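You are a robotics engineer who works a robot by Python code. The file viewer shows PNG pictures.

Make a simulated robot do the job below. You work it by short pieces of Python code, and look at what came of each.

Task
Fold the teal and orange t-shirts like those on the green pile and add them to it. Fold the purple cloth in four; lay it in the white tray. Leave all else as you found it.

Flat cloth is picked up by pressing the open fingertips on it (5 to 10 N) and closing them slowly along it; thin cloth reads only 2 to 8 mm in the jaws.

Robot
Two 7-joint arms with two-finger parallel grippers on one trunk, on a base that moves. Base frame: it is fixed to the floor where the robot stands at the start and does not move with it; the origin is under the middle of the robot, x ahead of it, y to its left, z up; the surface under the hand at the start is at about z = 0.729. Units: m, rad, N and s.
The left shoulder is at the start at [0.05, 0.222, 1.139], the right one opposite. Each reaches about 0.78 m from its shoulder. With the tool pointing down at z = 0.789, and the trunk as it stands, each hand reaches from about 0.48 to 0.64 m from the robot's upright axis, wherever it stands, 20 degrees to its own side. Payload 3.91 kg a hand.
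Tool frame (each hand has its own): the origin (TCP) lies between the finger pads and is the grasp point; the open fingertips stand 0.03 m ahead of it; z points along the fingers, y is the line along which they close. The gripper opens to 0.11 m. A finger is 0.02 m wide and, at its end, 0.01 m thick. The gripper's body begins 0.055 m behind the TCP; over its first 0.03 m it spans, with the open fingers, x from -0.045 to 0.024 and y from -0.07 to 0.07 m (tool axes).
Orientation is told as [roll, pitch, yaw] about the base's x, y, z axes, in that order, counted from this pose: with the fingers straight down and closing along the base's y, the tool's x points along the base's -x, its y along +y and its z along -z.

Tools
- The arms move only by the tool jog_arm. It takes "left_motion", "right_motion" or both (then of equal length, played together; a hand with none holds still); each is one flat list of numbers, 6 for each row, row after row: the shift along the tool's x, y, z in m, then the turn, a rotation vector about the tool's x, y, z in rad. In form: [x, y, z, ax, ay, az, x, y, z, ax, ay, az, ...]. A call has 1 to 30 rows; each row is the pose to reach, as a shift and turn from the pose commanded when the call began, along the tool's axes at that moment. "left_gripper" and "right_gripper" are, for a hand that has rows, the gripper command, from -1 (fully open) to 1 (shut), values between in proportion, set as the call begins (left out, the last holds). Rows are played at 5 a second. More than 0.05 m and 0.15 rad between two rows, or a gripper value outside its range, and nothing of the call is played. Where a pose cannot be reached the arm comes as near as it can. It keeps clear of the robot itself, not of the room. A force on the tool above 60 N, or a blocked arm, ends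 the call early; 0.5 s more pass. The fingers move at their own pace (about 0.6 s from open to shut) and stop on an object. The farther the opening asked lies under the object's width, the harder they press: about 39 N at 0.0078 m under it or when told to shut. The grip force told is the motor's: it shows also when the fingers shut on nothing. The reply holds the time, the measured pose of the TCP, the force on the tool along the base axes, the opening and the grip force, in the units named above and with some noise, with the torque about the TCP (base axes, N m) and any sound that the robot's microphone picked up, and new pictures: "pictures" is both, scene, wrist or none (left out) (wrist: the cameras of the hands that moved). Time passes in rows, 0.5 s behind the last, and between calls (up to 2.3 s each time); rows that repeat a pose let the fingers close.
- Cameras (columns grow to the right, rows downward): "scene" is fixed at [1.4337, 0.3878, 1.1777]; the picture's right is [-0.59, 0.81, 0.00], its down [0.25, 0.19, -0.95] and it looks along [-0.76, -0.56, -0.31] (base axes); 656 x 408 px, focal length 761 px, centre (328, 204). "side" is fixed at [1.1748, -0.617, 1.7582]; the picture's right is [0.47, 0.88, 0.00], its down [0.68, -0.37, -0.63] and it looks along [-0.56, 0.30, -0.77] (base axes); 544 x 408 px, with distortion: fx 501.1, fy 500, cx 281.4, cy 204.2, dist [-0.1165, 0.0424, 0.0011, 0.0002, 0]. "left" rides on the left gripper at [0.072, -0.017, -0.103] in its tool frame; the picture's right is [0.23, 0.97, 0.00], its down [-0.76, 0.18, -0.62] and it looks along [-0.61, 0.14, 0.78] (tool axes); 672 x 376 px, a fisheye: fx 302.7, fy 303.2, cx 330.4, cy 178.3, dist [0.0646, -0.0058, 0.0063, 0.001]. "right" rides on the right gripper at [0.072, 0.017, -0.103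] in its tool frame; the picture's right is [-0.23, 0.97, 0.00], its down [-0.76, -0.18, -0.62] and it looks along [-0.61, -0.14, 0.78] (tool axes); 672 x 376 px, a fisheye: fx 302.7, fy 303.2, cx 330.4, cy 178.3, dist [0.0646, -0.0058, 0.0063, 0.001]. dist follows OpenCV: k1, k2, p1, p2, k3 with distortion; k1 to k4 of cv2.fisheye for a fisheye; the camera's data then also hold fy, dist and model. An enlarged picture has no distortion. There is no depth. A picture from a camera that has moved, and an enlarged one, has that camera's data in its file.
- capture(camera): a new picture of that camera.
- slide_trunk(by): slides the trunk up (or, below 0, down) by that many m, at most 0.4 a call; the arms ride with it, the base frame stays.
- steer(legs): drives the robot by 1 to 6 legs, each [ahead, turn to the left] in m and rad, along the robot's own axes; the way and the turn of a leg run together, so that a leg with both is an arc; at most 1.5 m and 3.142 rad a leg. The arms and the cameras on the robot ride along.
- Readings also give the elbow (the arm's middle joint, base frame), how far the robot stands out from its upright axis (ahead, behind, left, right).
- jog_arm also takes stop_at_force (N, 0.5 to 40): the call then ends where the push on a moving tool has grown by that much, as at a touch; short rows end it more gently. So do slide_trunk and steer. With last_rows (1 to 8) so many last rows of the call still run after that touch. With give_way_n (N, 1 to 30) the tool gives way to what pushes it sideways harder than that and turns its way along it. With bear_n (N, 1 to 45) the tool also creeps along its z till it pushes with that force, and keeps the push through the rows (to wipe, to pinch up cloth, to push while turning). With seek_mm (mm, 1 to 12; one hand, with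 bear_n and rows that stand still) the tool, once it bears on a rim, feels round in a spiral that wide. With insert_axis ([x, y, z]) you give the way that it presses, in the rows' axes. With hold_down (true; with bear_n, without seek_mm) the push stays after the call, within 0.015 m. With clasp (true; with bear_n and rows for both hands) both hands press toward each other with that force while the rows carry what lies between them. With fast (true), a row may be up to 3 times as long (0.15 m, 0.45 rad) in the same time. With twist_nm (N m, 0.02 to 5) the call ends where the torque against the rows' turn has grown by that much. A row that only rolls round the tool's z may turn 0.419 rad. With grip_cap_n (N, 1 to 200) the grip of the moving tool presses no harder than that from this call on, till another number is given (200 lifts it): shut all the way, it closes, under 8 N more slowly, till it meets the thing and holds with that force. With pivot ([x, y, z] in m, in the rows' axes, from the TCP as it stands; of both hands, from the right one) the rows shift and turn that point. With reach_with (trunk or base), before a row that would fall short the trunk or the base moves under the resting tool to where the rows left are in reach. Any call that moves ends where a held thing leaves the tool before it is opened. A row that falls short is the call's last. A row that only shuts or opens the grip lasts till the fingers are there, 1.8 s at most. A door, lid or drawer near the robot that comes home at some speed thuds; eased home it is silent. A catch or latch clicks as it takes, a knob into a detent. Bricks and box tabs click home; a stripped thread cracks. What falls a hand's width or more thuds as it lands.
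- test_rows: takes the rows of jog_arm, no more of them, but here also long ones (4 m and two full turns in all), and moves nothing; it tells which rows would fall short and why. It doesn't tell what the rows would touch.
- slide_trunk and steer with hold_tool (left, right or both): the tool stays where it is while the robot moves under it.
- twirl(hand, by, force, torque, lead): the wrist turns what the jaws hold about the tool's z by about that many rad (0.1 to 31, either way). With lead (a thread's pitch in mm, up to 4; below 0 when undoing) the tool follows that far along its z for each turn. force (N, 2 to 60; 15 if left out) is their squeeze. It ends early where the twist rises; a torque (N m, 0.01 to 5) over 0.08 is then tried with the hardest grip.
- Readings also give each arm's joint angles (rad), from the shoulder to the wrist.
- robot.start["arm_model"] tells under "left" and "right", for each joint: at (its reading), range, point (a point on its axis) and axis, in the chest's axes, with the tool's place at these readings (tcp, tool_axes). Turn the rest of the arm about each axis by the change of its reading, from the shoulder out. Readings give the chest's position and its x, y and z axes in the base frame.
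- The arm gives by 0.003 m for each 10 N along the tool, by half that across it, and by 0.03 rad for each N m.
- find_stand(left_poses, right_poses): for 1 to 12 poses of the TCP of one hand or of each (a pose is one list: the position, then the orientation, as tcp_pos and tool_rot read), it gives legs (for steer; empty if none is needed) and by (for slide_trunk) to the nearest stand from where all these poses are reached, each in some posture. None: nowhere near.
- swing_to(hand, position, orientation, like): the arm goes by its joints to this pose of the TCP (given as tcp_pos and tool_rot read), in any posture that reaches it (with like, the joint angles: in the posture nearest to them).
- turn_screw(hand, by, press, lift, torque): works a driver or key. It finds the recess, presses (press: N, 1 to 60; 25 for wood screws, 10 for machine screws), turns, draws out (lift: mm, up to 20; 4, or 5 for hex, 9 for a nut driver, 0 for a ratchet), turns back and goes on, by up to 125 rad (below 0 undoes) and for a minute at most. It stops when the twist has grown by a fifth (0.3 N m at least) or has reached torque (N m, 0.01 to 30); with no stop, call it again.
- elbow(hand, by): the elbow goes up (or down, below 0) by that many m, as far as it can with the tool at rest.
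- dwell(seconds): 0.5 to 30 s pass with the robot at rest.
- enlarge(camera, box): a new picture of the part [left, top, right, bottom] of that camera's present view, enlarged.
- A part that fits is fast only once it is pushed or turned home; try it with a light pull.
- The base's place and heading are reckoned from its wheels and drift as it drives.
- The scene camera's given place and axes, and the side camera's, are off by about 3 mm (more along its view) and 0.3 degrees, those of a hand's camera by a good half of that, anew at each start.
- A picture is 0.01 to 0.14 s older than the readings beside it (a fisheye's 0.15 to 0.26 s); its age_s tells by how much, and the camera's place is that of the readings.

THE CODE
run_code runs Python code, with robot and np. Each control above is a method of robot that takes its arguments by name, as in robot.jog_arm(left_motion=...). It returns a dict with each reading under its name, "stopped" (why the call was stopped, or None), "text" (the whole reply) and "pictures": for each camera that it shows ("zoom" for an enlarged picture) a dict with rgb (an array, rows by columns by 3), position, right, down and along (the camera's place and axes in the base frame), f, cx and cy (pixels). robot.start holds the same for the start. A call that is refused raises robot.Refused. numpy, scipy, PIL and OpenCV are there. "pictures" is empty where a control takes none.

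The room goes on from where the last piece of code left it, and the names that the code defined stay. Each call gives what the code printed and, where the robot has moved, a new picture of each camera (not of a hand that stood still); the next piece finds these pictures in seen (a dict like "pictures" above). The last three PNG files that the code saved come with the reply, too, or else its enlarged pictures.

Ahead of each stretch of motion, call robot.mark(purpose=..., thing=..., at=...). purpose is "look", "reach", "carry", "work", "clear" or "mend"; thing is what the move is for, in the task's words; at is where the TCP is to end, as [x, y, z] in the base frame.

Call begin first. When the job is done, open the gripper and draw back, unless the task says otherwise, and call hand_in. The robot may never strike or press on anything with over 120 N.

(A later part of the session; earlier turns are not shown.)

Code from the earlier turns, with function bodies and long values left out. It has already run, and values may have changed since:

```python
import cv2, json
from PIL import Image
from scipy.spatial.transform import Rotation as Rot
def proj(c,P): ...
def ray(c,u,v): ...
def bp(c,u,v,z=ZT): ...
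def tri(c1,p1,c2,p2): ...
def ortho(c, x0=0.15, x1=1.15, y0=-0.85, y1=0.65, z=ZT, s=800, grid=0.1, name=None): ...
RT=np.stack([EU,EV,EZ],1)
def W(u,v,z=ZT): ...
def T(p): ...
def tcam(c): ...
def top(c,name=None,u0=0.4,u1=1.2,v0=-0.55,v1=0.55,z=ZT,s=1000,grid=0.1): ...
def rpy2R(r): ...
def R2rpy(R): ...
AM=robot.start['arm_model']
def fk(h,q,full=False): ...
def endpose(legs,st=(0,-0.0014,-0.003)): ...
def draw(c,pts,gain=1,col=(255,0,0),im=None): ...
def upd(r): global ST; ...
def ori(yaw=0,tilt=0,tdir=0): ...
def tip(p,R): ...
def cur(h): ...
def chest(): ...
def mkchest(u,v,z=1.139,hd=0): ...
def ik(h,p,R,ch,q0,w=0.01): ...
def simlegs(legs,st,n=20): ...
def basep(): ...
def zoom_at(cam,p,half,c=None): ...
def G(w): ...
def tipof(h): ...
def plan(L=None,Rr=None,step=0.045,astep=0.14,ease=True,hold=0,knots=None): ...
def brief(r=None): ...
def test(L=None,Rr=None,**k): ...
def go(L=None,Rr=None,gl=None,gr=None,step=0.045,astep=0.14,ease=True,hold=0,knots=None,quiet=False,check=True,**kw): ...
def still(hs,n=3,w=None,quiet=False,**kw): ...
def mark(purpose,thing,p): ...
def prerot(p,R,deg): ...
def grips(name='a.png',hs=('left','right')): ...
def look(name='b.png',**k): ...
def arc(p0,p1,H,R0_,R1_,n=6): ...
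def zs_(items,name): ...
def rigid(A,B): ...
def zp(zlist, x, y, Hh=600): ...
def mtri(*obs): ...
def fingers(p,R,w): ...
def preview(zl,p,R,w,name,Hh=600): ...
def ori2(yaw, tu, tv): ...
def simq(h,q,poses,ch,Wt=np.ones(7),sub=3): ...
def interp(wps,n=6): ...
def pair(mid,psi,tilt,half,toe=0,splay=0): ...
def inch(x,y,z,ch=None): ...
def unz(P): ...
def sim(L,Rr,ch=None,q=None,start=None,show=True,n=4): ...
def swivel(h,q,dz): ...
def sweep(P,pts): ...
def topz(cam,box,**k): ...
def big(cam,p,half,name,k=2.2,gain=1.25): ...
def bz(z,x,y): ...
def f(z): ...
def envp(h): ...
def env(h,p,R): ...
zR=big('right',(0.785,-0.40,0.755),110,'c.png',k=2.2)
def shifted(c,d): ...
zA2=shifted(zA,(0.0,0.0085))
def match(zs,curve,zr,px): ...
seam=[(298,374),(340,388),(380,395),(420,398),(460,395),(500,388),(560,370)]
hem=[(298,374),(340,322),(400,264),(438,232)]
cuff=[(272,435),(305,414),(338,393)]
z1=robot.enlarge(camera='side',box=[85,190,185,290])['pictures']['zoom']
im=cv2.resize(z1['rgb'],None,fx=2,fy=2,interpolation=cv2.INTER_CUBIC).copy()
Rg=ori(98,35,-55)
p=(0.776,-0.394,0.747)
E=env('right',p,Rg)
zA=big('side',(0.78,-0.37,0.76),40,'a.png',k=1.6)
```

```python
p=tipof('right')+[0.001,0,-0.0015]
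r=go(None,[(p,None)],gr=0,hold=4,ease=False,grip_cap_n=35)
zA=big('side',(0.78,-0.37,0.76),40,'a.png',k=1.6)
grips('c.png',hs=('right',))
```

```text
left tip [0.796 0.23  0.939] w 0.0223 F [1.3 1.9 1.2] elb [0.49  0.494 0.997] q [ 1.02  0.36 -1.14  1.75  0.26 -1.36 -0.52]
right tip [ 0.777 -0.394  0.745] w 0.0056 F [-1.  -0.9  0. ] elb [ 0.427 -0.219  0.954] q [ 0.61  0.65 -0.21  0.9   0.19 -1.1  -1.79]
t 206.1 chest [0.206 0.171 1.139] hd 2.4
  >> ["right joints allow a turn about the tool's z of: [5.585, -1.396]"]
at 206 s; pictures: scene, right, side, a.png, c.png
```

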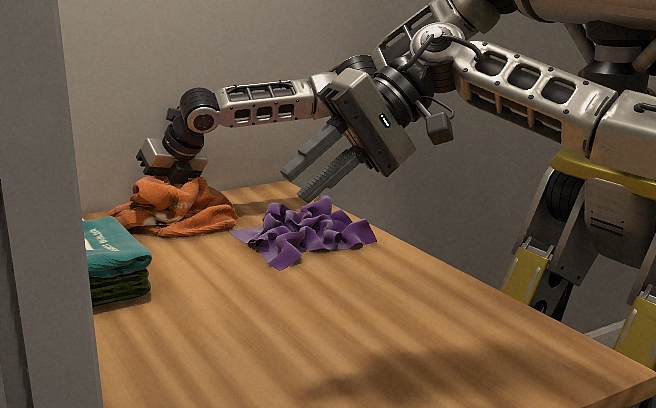

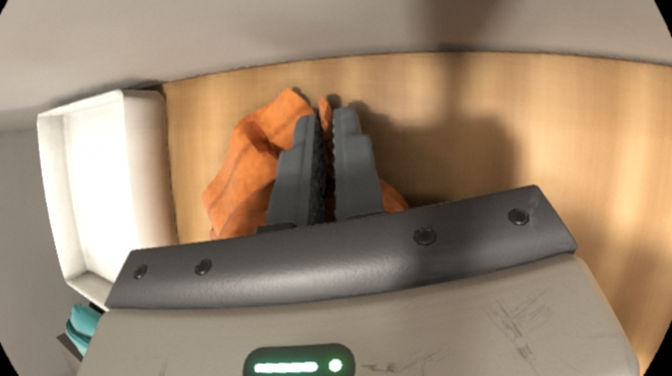

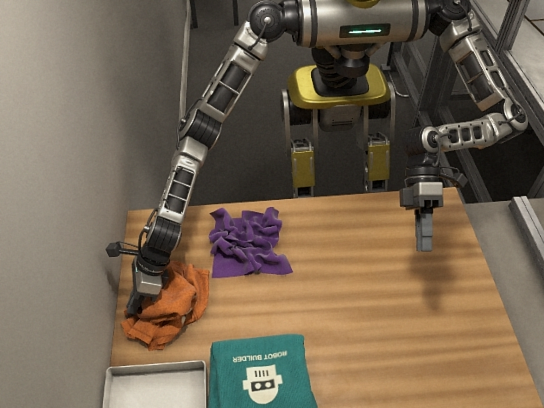

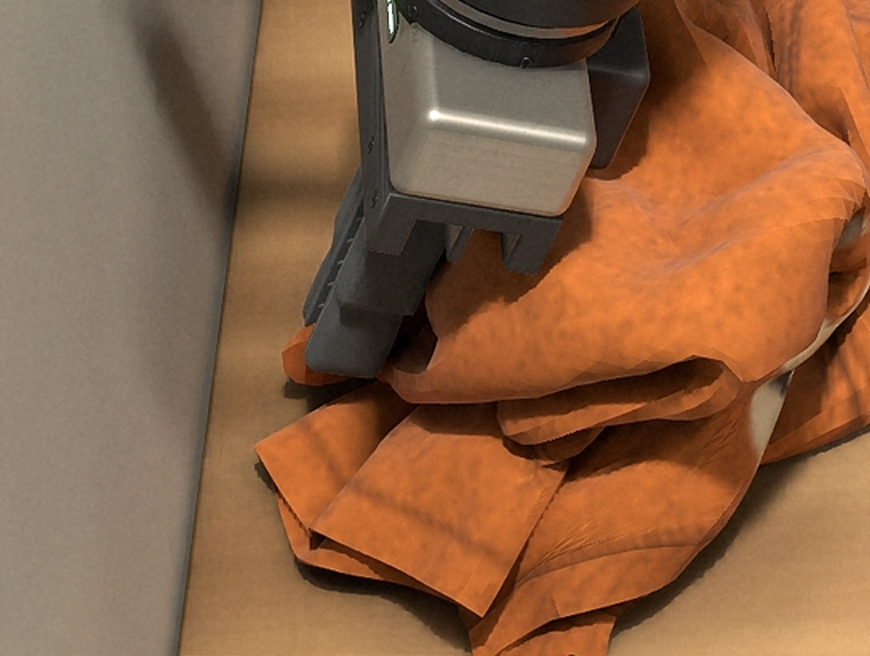

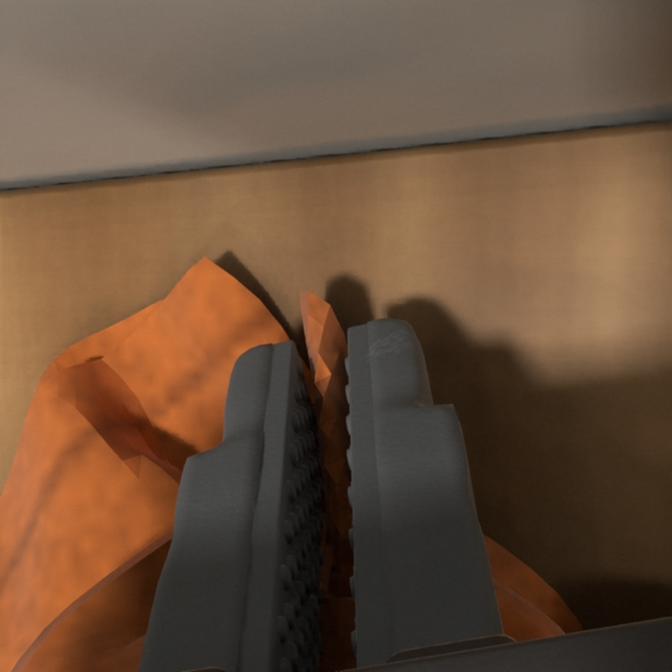

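```python
def topc(hd,tilt,roll=0): return ori(hd+180+roll,tilt,hd)
Rr1=[((0.77,-0.365,0.88),ori(100,40,-50)),((0.755,-0.335,1.12),ori(105,58,-38)),((0.74,-0.30,1.36),ori(110,72,-30)),((0.70,-0.10,1.40),ori(130,70,-8)),((0.68,0.08,1.38),ori(150,68,15))]
L1=[(tipof('left'),None),((0.78,0.27,0.98),ori(-115,62,-18)),((0.73,0.31,1.03),ori(-170,72,-35)),((0.69,0.33,1.06),topc(-55,78,20)),((0.68,0.33,1.07),topc(-60,80,0))]
q=sim(L1,Rr1)
print(AM['left']['range'])
c=seen['scene']; print(proj(c,W(0.68,0.08,1.06)),proj(c,W(0.68,0.08,0.8)),proj(seen['side'],W(0.68,0.08,1.06)),proj(seen['side'],W(0.68,0.08,1.38)))
test(L1[:3],Rr1[:3])
```

```text
left elbow v 0.494..0.676 zmin 0.997 err 0.0000 0.000 end q [ 2.01  1.24 -2.19  2.01  0.17  0.37 -1.78] elb [0.34  0.676 1.175]
right elbow v -0.278..-0.135 zmin 0.954 err 0.0000 0.000 end q [ 1.84  0.37 -0.59  1.79  0.9  -1.95 -1.62] elb [ 0.536 -0.135  1.23 ]
[[-1.15192, 2.96706], [-0.40143, 2.56563], [-2.56563, 2.56563], [0.03491, 2.51327], [-2.86234, 2.86234], [-2.00713, 2.00713], [-3.00197, 3.00197]]
[324.883  51.8  ] [325.128 245.228] [350.313 168.581] [372.791  17.301]
{'left': 16, 'right': 16} every row is in reach
at 206 s; pictures: scene, side
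```

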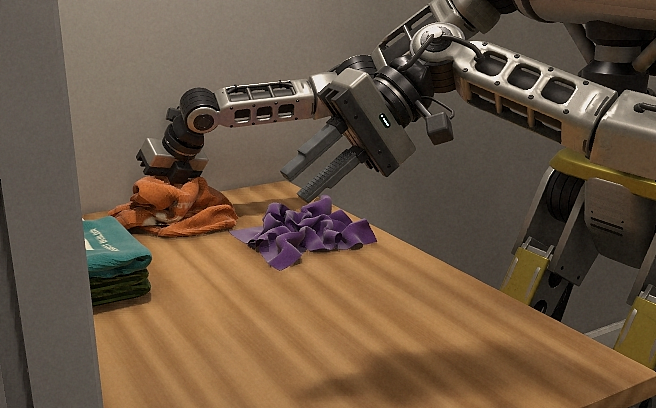

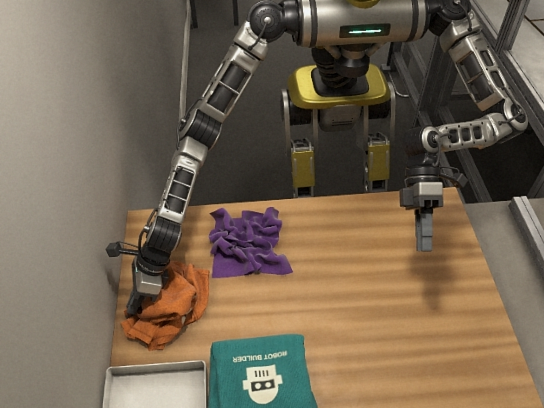

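```python
Rr1=[((0.77,-0.365,0.88),ori(100,40,-50)),((0.755,-0.335,1.12),ori(105,58,-38)),((0.74,-0.30,1.37),ori(110,72,-30)),((0.72,-0.13,1.41),ori(135,74,-8)),((0.71,0.02,1.39),ori(160,74,10))]
L1=[((0.79,0.235,0.945),ori(-95,57,-10)),((0.775,0.245,0.975),ori(-125,63,-18)),((0.745,0.25,1.02),ori(-170,72,-30)),((0.725,0.245,1.05),topc(-40,78,15)),((0.715,0.235,1.06),topc(-45,80,0))]
q=sim(L1,Rr1)
mark('carry','orange t-shirt',Rr1[-1][0])
test(L1,Rr1)
```

```text
left elbow v 0.500..0.638 zmin 0.992 err 0.0000 0.000 end q [ 1.46  0.98 -1.59  2.13  0.24 -0.35 -1.88] elb [0.419 0.638 1.117]
right elbow v -0.278..-0.127 zmin 0.954 err 0.0000 0.000 end q [ 1.68  0.33 -0.37  1.81  0.61 -1.98 -2.13] elb [ 0.549 -0.127  1.188]
{'left': 23, 'right': 23} every row is in reach
at 206 s; pictures: scene, side
```

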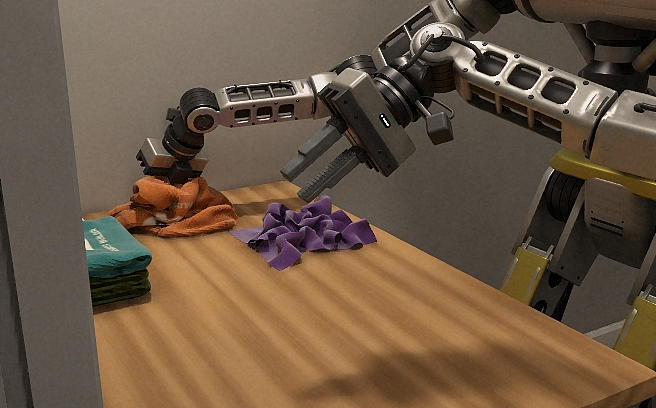

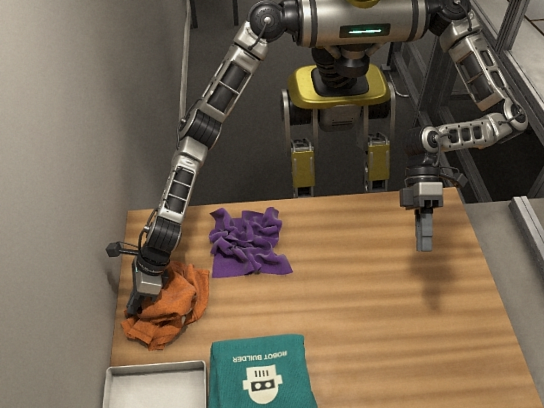

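```python
Rr1=[((0.77,-0.365,0.88),ori(100,40,-50)),((0.755,-0.335,1.12),ori(105,60,-38)),((0.745,-0.30,1.37),ori(110,78,-30)),((0.73,-0.13,1.41),ori(135,82,-8)),((0.72,0.02,1.39),ori(165,82,10))]
r=go(L1,Rr1,gl=0.06,step=0.042)
zS=big('scene',(0.72,0.02,1.0),130,'a.png',k=1.6)
zA=big('side',(0.72,0.02,1.05),90,'c.png',k=1.6)
```

```text
left tip [0.715 0.235 1.06 ] w 0.0605 F [-1.   2.3 -0.9] elb [0.418 0.638 1.117] q [ 1.46  0.98 -1.59  2.13  0.25 -0.35 -1.89]
right tip [0.718 0.02  1.391] w 0.0047 F [-2.2 -1.7 -0.7] elb [ 0.547 -0.146  1.165] q [ 1.6   0.4  -0.39  1.91  0.58 -1.82 -2.18]
t 211.5 chest [0.206 0.171 1.139] hd 2.4
  >> ["left joints allow a turn about the tool's z of: [2.443, -6.283]", "right joints allow a turn about the tool's z of: [5.934, -1.222]"]
at 212 s; pictures: scene, right, left, side, a.png, c.png
```

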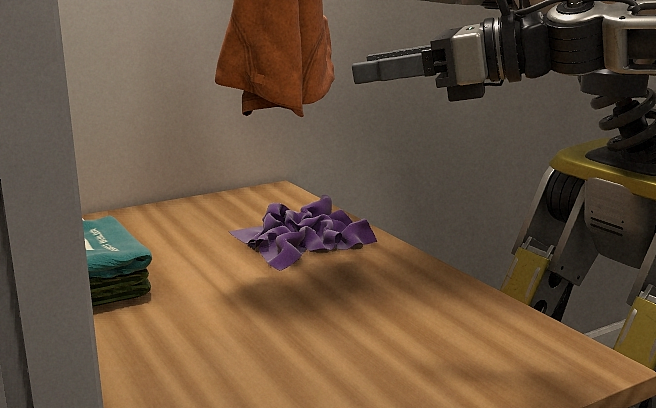

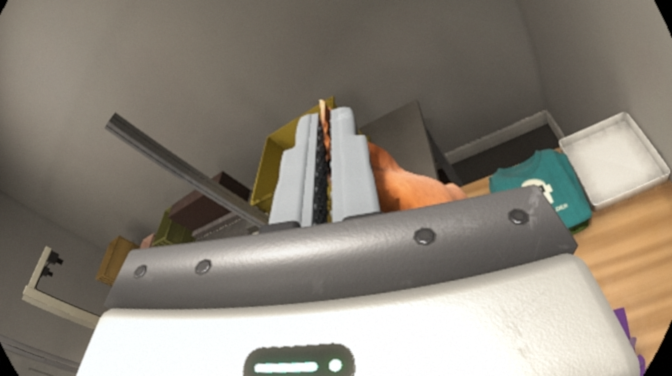

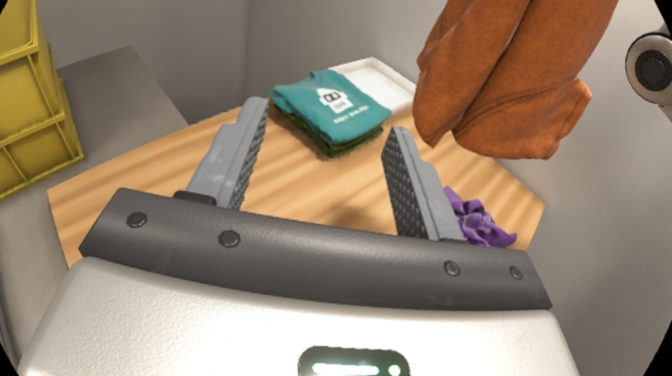

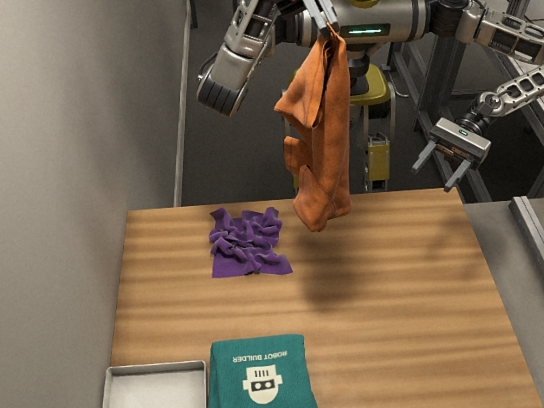

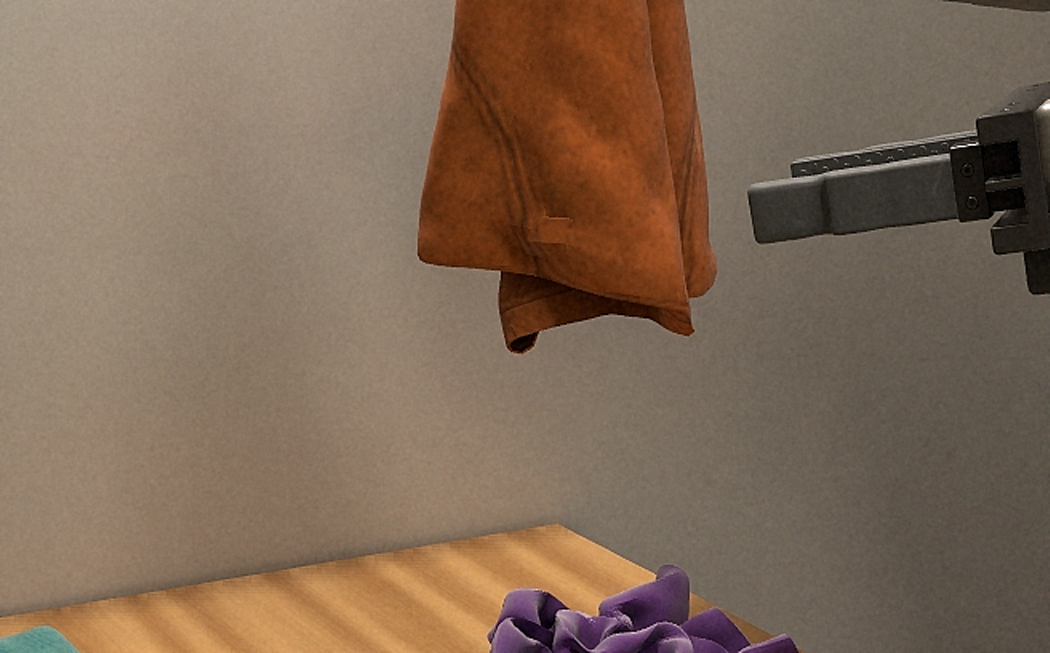

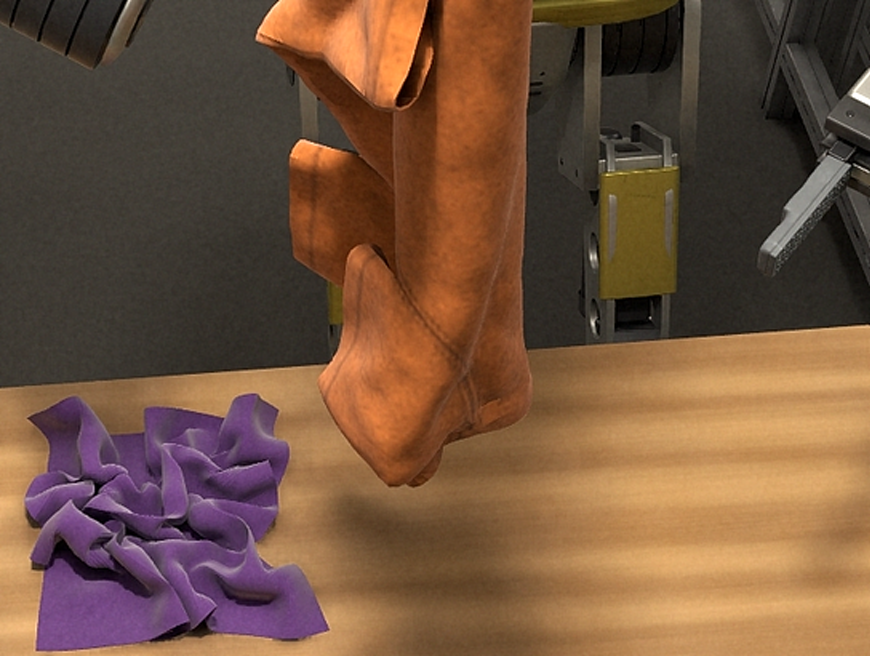

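```python
def enl(cam,box,k=1.0,gain=1.2,name=None):
    z=robot.enlarge(camera=cam,box=box)['pictures']['zoom']; im=np.clip(z['rgb']*gain,0,255).astype(np.uint8)
    im=cv2.resize(im,None,fx=k,fy=k,interpolation=cv2.INTER_CUBIC); z['k']=k
    if name: Image.fromarray(im).save(name)
    z['im']=im; return z
zA=enl('side',[250,10,390,140],k=2.0,name='a.png')
zA1=enl('side',[250,115,390,245],k=2.0,name='b.png')
zL=enl('left',[400,0,620,180],k=1.6,gain=1.4,name='c.png')
```

```text
at 216 s; pictures: a.png, b.png, c.png
```

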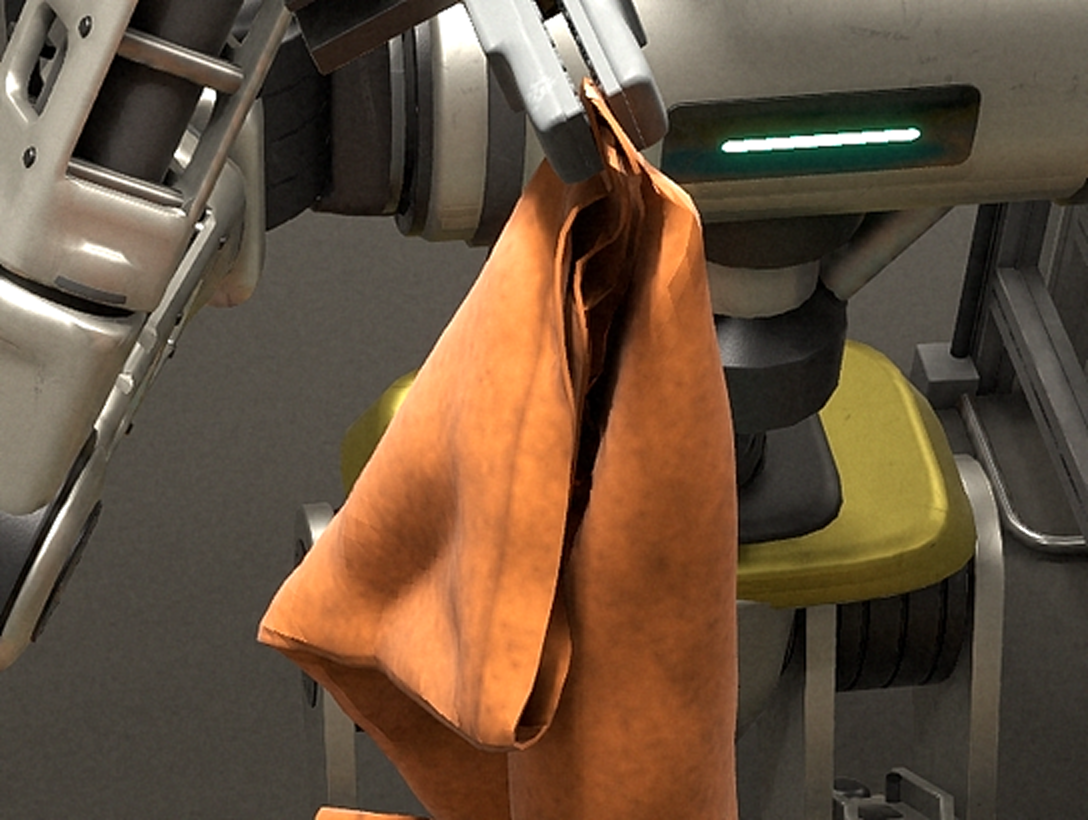

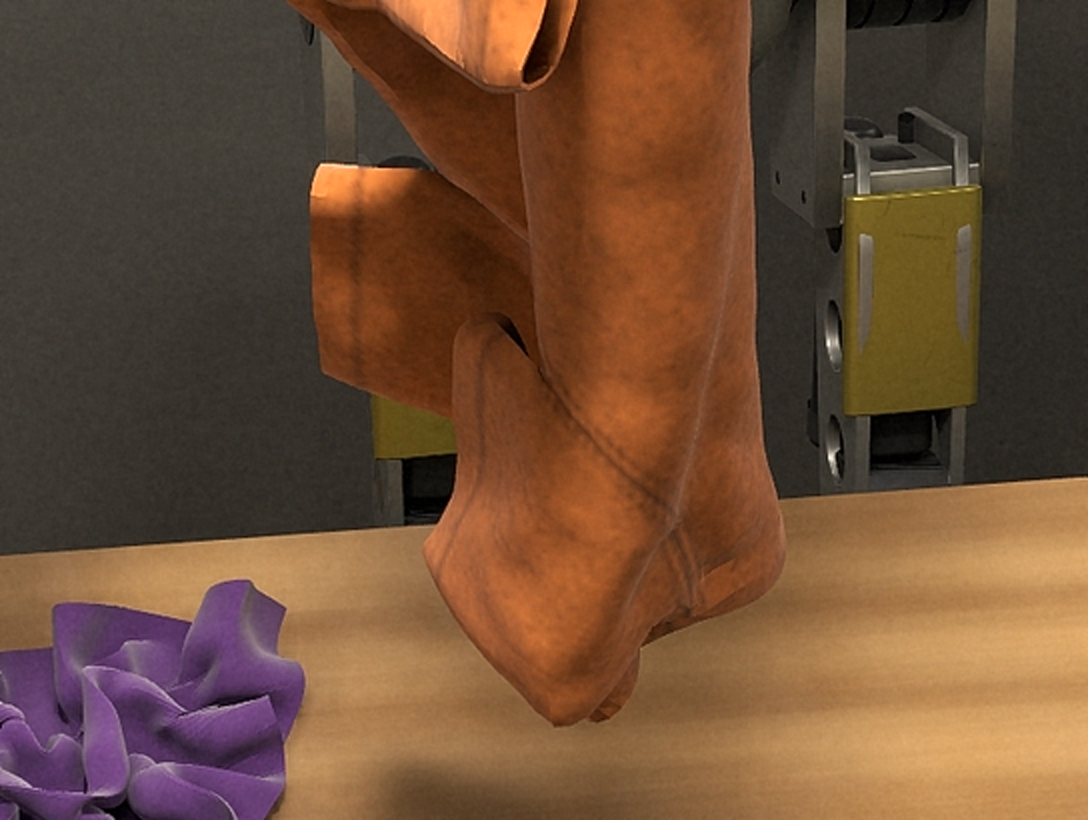

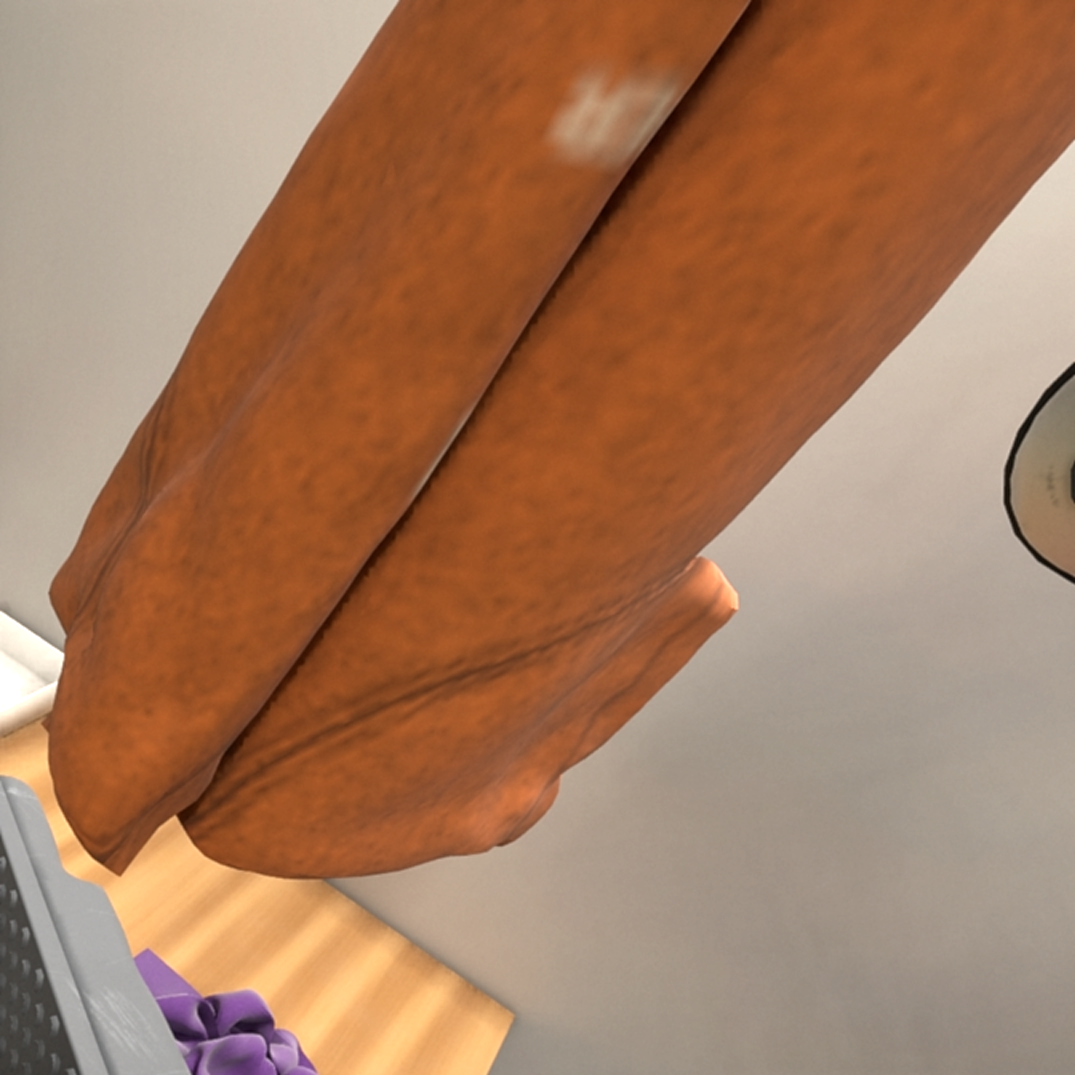

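```python
zS=enl('scene',[190,0,370,130],k=1.8,gain=1.5,name='a.png')
zR=enl('right',[330,90,500,240],k=1.2,gain=1.0,name='c.png')
def rayline(z,px,zs):
    c,p=bz(z,*px); return np.array([T(bp(c,p[0],p[1],h)) for h in zs]).round(3)
print('grip',rayline(zA,(610,140),[1.39]))
print('corner',rayline(zA,(525,745),[1.25,1.22,1.19,1.16,1.13,1.10]))
print('kink',rayline(zA,(260,635),[1.25,1.22,1.19,1.16,1.13,1.10]))
print('armpit',rayline(zA1,(680,520),[1.19,1.16,1.13,1.10,1.07]))
```

```text
grip [[0.728 0.01  1.39 ]]
corner [[ 0.767 -0.006  1.25 ]
 [ 0.734  0.     1.22 ]
 [ 0.702  0.006  1.19 ]
 [ 0.669  0.013  1.16 ]
 [ 0.636  0.019  1.13 ]
 [ 0.603  0.026  1.1  ]]
kink [[ 0.719 -0.068  1.25 ]
 [ 0.684 -0.065  1.22 ]
 [ 0.648 -0.062  1.19 ]
 [ 0.613 -0.059  1.16 ]
 [ 0.577 -0.056  1.13 ]
 [ 0.542 -0.054  1.1  ]]
armpit [[0.856 0.021 1.19 ]
 [0.832 0.028 1.16 ]
 [0.807 0.035 1.13 ]
 [0.782 0.042 1.1  ]
 [0.758 0.049 1.07 ]]
at 216 s; pictures: a.png, c.png
```

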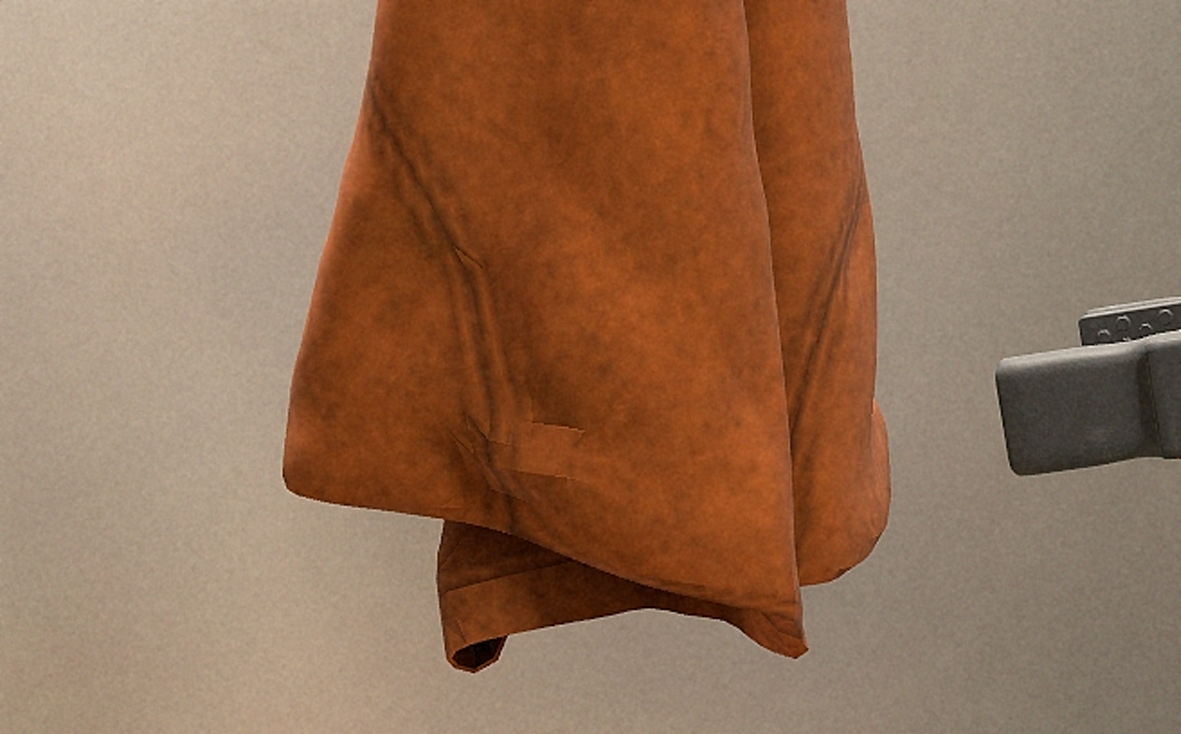

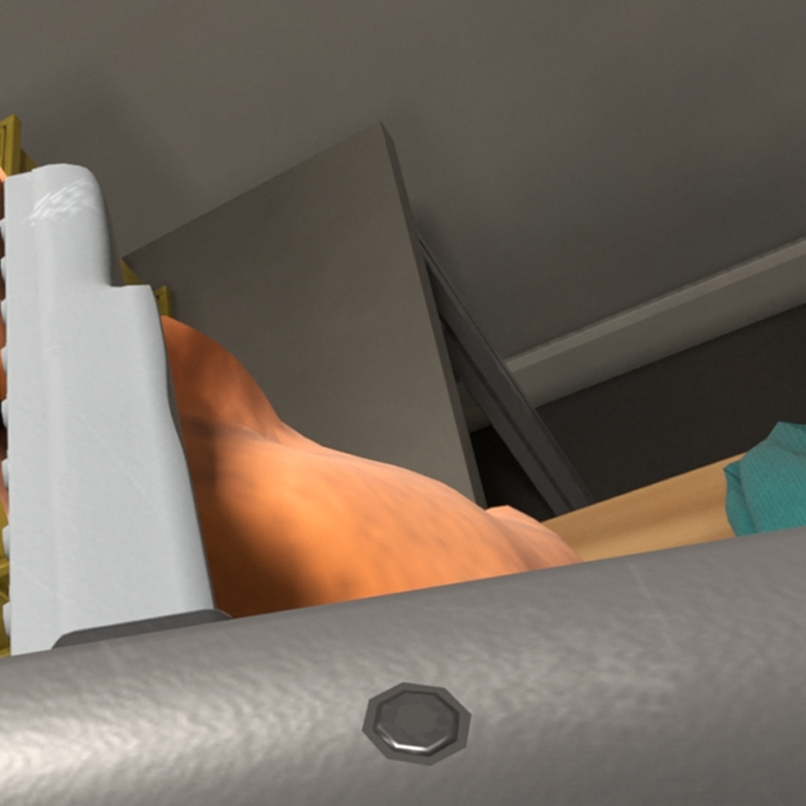

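```python
print('armpit',mtri(bz(zA1,680,520),bz(zS,372,90)))
print('sleeve low',mtri(bz(zA1,560,722),bz(zS,288,488)))
print('collar tip',mtri(bz(zS,803,655),bz(zL,120,872)))
print('patch',mtri(bz(zA1,725,580),bz(zS,550,450)))
print('bottom',mtri(bz(zA1,600,720),bz(zS,472,670)))
print('far cuff',mtri(bz(zA1,318,168),bz(zL,736,605)),mtri(bz(zA1,322,370),bz(zL,736,605)),mtri(bz(zA1,322,370),bz(zL,555,790)))
z2=enl('side',[305,15,355,85],k=1.8,gain=1.1,name='a.png')
z3=enl('side',[270,70,350,140],k=1.8,gain=1.1,name='b.png')
z4=enl('right',[290,85,380,175],k=1.1,gain=1.0,name='c.png')
```

```text
armpit (array([0.779, 0.043, 1.103]), [0.0041, 0.0041])
sleeve low (array([0.787, 0.014, 1.016]), [0.0001, 0.0001])
collar tip (array([0.691, 0.08 , 0.979]), [0.0008, 0.0008])
patch (array([0.748, 0.069, 1.029]), [0.0003, 0.0003])
bottom (array([0.754, 0.034, 0.973]), [0.0022, 0.0022])
far cuff (array([ 0.618, -0.042,  1.09 ]), [0.0035, 0.0035]) (array([ 0.641, -0.047,  1.068]), [0.0344, 0.0344]) (array([ 0.621, -0.043,  1.016]), [0.0139, 0.0139])
at 216 s; pictures: a.png, b.png, c.png
```

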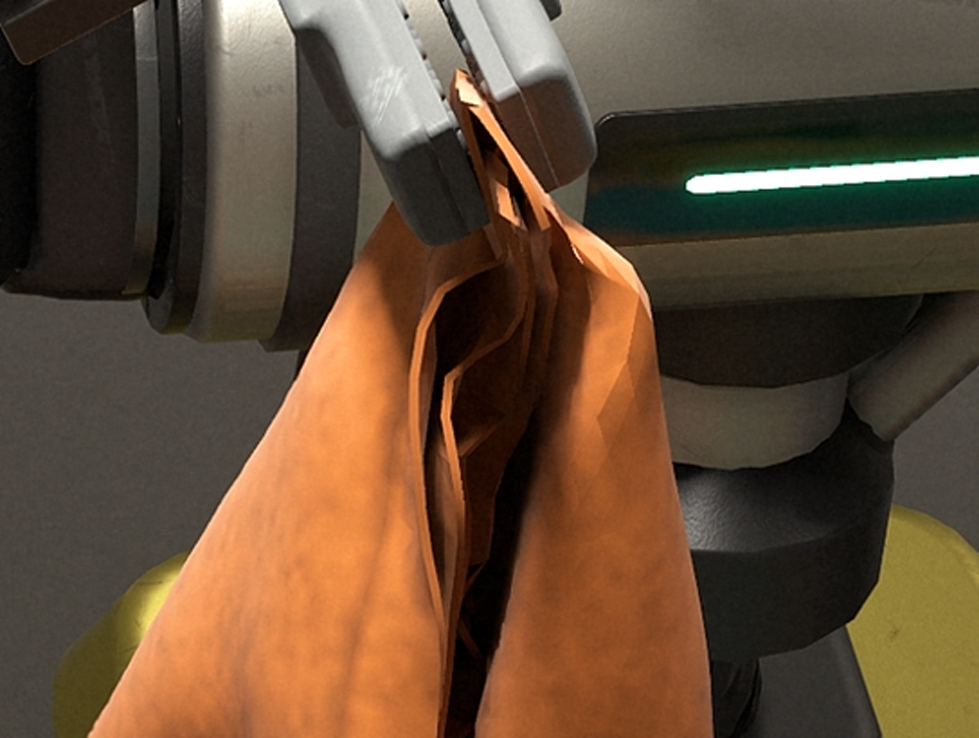

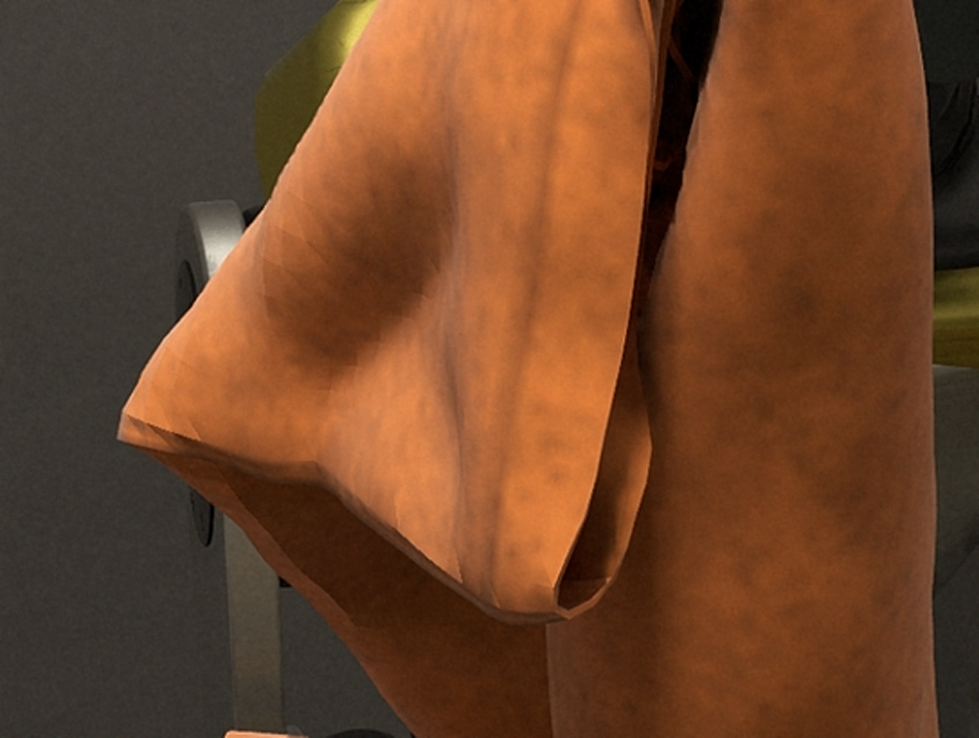

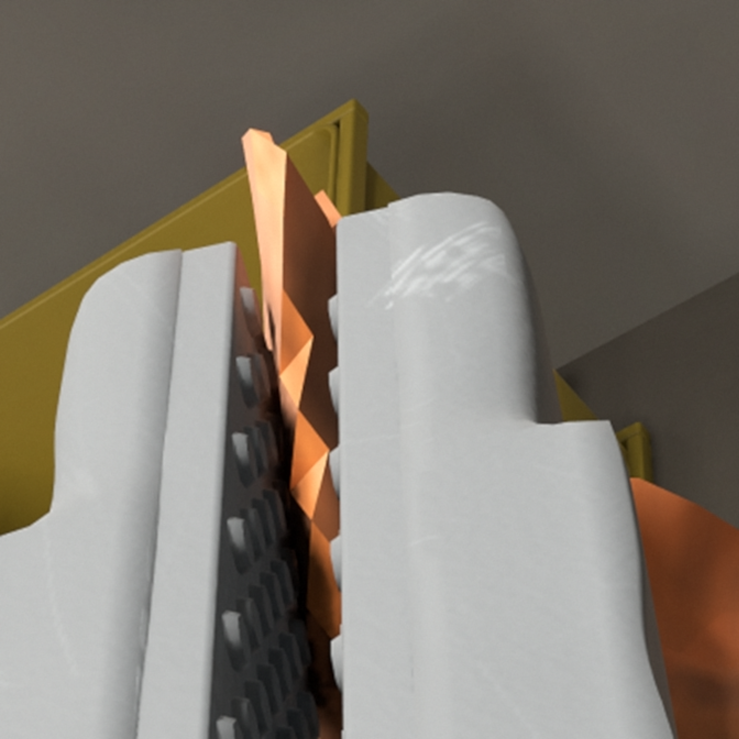

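```python
Z=lambda d:Rot.from_euler('z',d,degrees=True).as_matrix()
Rn=cur('right')[1]
for gv,rot,lt,lh in [(0.04,60,(0.68,0.21,1.09),-60),(0.06,60,(0.68,0.22,1.09),-60),(0.06,70,(0.70,0.22,1.09),-55)]:
    Rr1=[((0.715,0.02+(gv-0.02)/2,1.33),Z(rot/2)@Rn),((0.71,gv,1.27),Z(rot)@Rn)]
    L1=[((0.70,0.225,1.075),ori(-140,83,-52)),(lt,ori(lh,86,lh))]
    sim(L1,Rr1,n=8)
```

```text
left elbow v 0.630..0.640 zmin 1.046 err 0.0000 0.000 end q [ 1.01  0.93 -1.03  2.1   1.42 -0.3  -0.1 ] elb [0.406 0.63  1.046]
right elbow v -0.172..-0.150 zmin 1.037 err 0.0085 0.003 end q [ 1.11  0.47  0.01  1.71  1.62 -1.53 -2.99] elb [ 0.517 -0.172  1.037]
left elbow v 0.637..0.640 zmin 1.058 err 0.0000 0.000 end q [ 1.06  0.97 -1.09  2.1   1.55 -0.26 -0.19] elb [0.4   0.638 1.058]
right elbow v -0.161..-0.144 zmin 1.033 err 0.0000 0.000 end q [ 1.11  0.36  0.05  1.7   1.53 -1.58 -3.  ] elb [ 0.528 -0.144  1.033]
left elbow v 0.618..0.640 zmin 1.019 err 0.0000 0.000 end q [ 0.89  0.86 -0.87  2.09  1.2  -0.4   0.05] elb [0.406 0.618 1.019]
right elbow v -0.168..-0.112 zmin 1.043 err 0.0347 0.033 end q [ 1.16  0.24  0.14  1.66  1.58 -1.76 -3.  ] elb [ 0.541 -0.112  1.043]
at 216 s; pictures: none, as the robot has not moved
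```

```python
Rr1=[((0.715,0.04,1.33),topc(40,83,-33)),((0.71,0.06,1.27),topc(70,84,-40))]
L1=[((0.70,0.228,1.075),ori(-142,83,-52)),((0.68,0.22,1.09),ori(-60,86,-60))]
sim(L1,Rr1,n=8); test(L1,Rr1,astep=0.148)
mark('reach','orange t-shirt',(0.72,0.07,1.09))
r=go(L1,Rr1,astep=0.146)
zS=enl('scene',[220,0,440,230],k=1.8,gain=1.5,name='a.png')
zA=enl('side',[270,60,410,260],k=2.0,name='b.png')
```

```text
left elbow v 0.639..0.641 zmin 1.061 err 0.0000 0.000 end q [ 1.08  0.98 -1.11  2.1   1.55 -0.24 -0.19] elb [0.4   0.639 1.061]
right elbow v -0.154..-0.131 zmin 1.025 err 0.0000 0.000 end q [ 1.09  0.31  0.1   1.72  1.49 -1.6  -2.75] elb [ 0.529 -0.131  1.025]
{'left': 23, 'right': 23} every row is in reach
left tip [0.68 0.22 1.09] w 0.0605 F [-1.   2.   0.4] elb [0.4   0.639 1.061] q [ 1.08  0.98 -1.11  2.1   1.53 -0.24 -0.16]
right tip [0.711 0.06  1.269] w 0.0043 F [-0.2 -2.   0.2] elb [ 0.527 -0.134  1.025] q [ 1.08  0.32  0.09  1.72  1.5  -1.58 -2.75]
t 220.8 chest [0.206 0.171 1.14 ] hd 2.4
  >> ["left joints allow a turn about the tool's z of: [2.793, -3.142]", "right joints allow a turn about the tool's z of: [5.76, -0.175]"]
at 221 s; pictures: scene, right, left, side, a.png, b.png
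```

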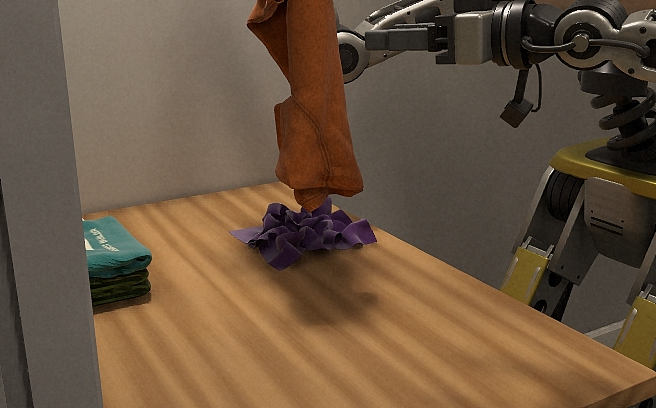

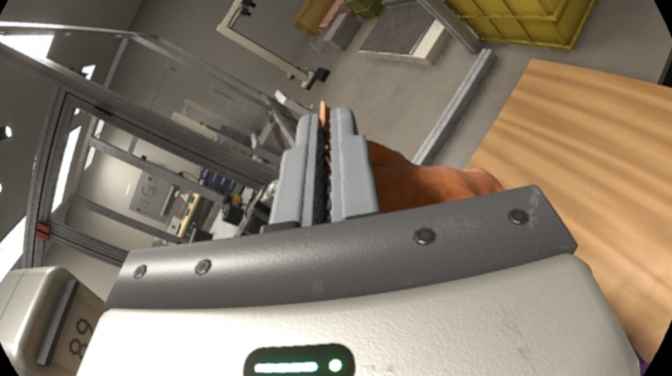

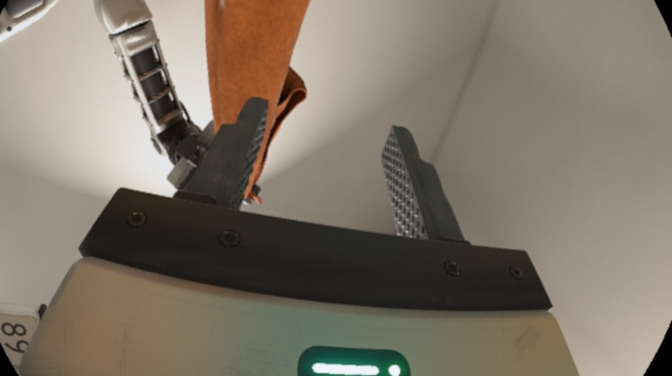

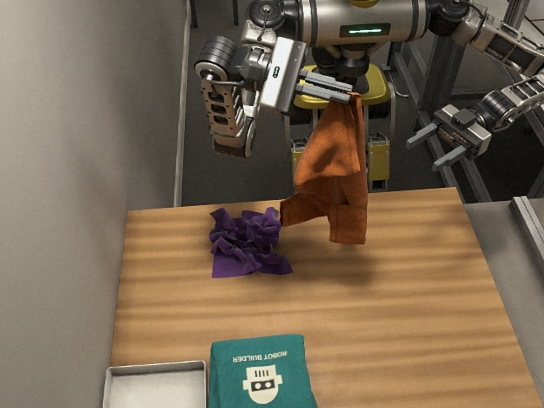

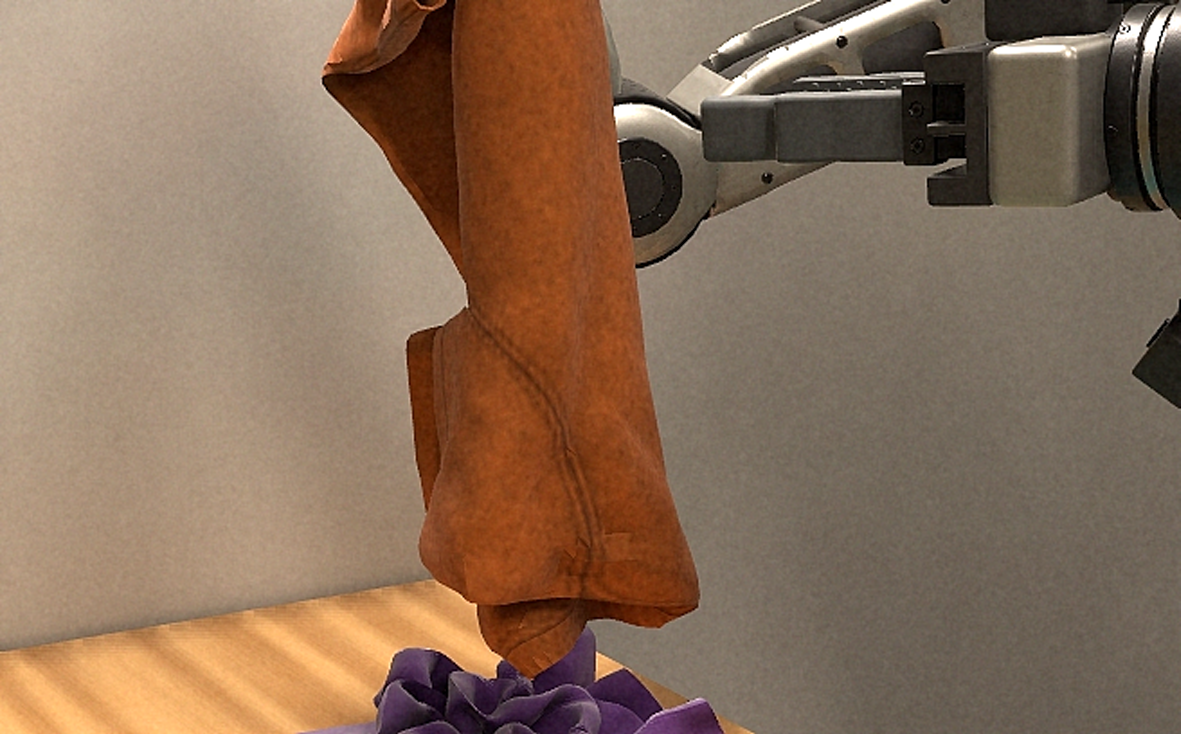

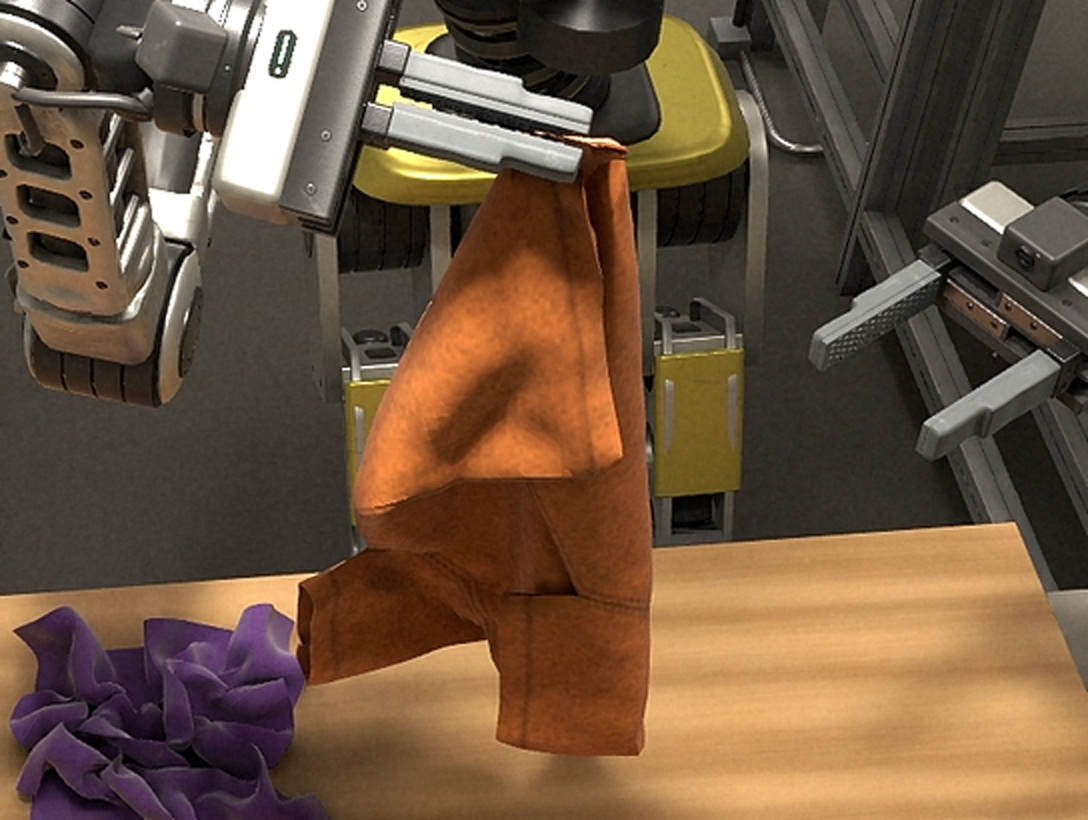

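```python
zL=enl('left',[220,30,360,210],k=1.2,gain=1.4,name='c.png')
zS=enl('scene',[235,0,325,60],k=1.6,gain=1.5,name='a.png')
zA=enl('side',[285,80,385,200],k=2.0,name='b.png')
```

```text
at 221 s; pictures: c.png, a.png, b.png
```

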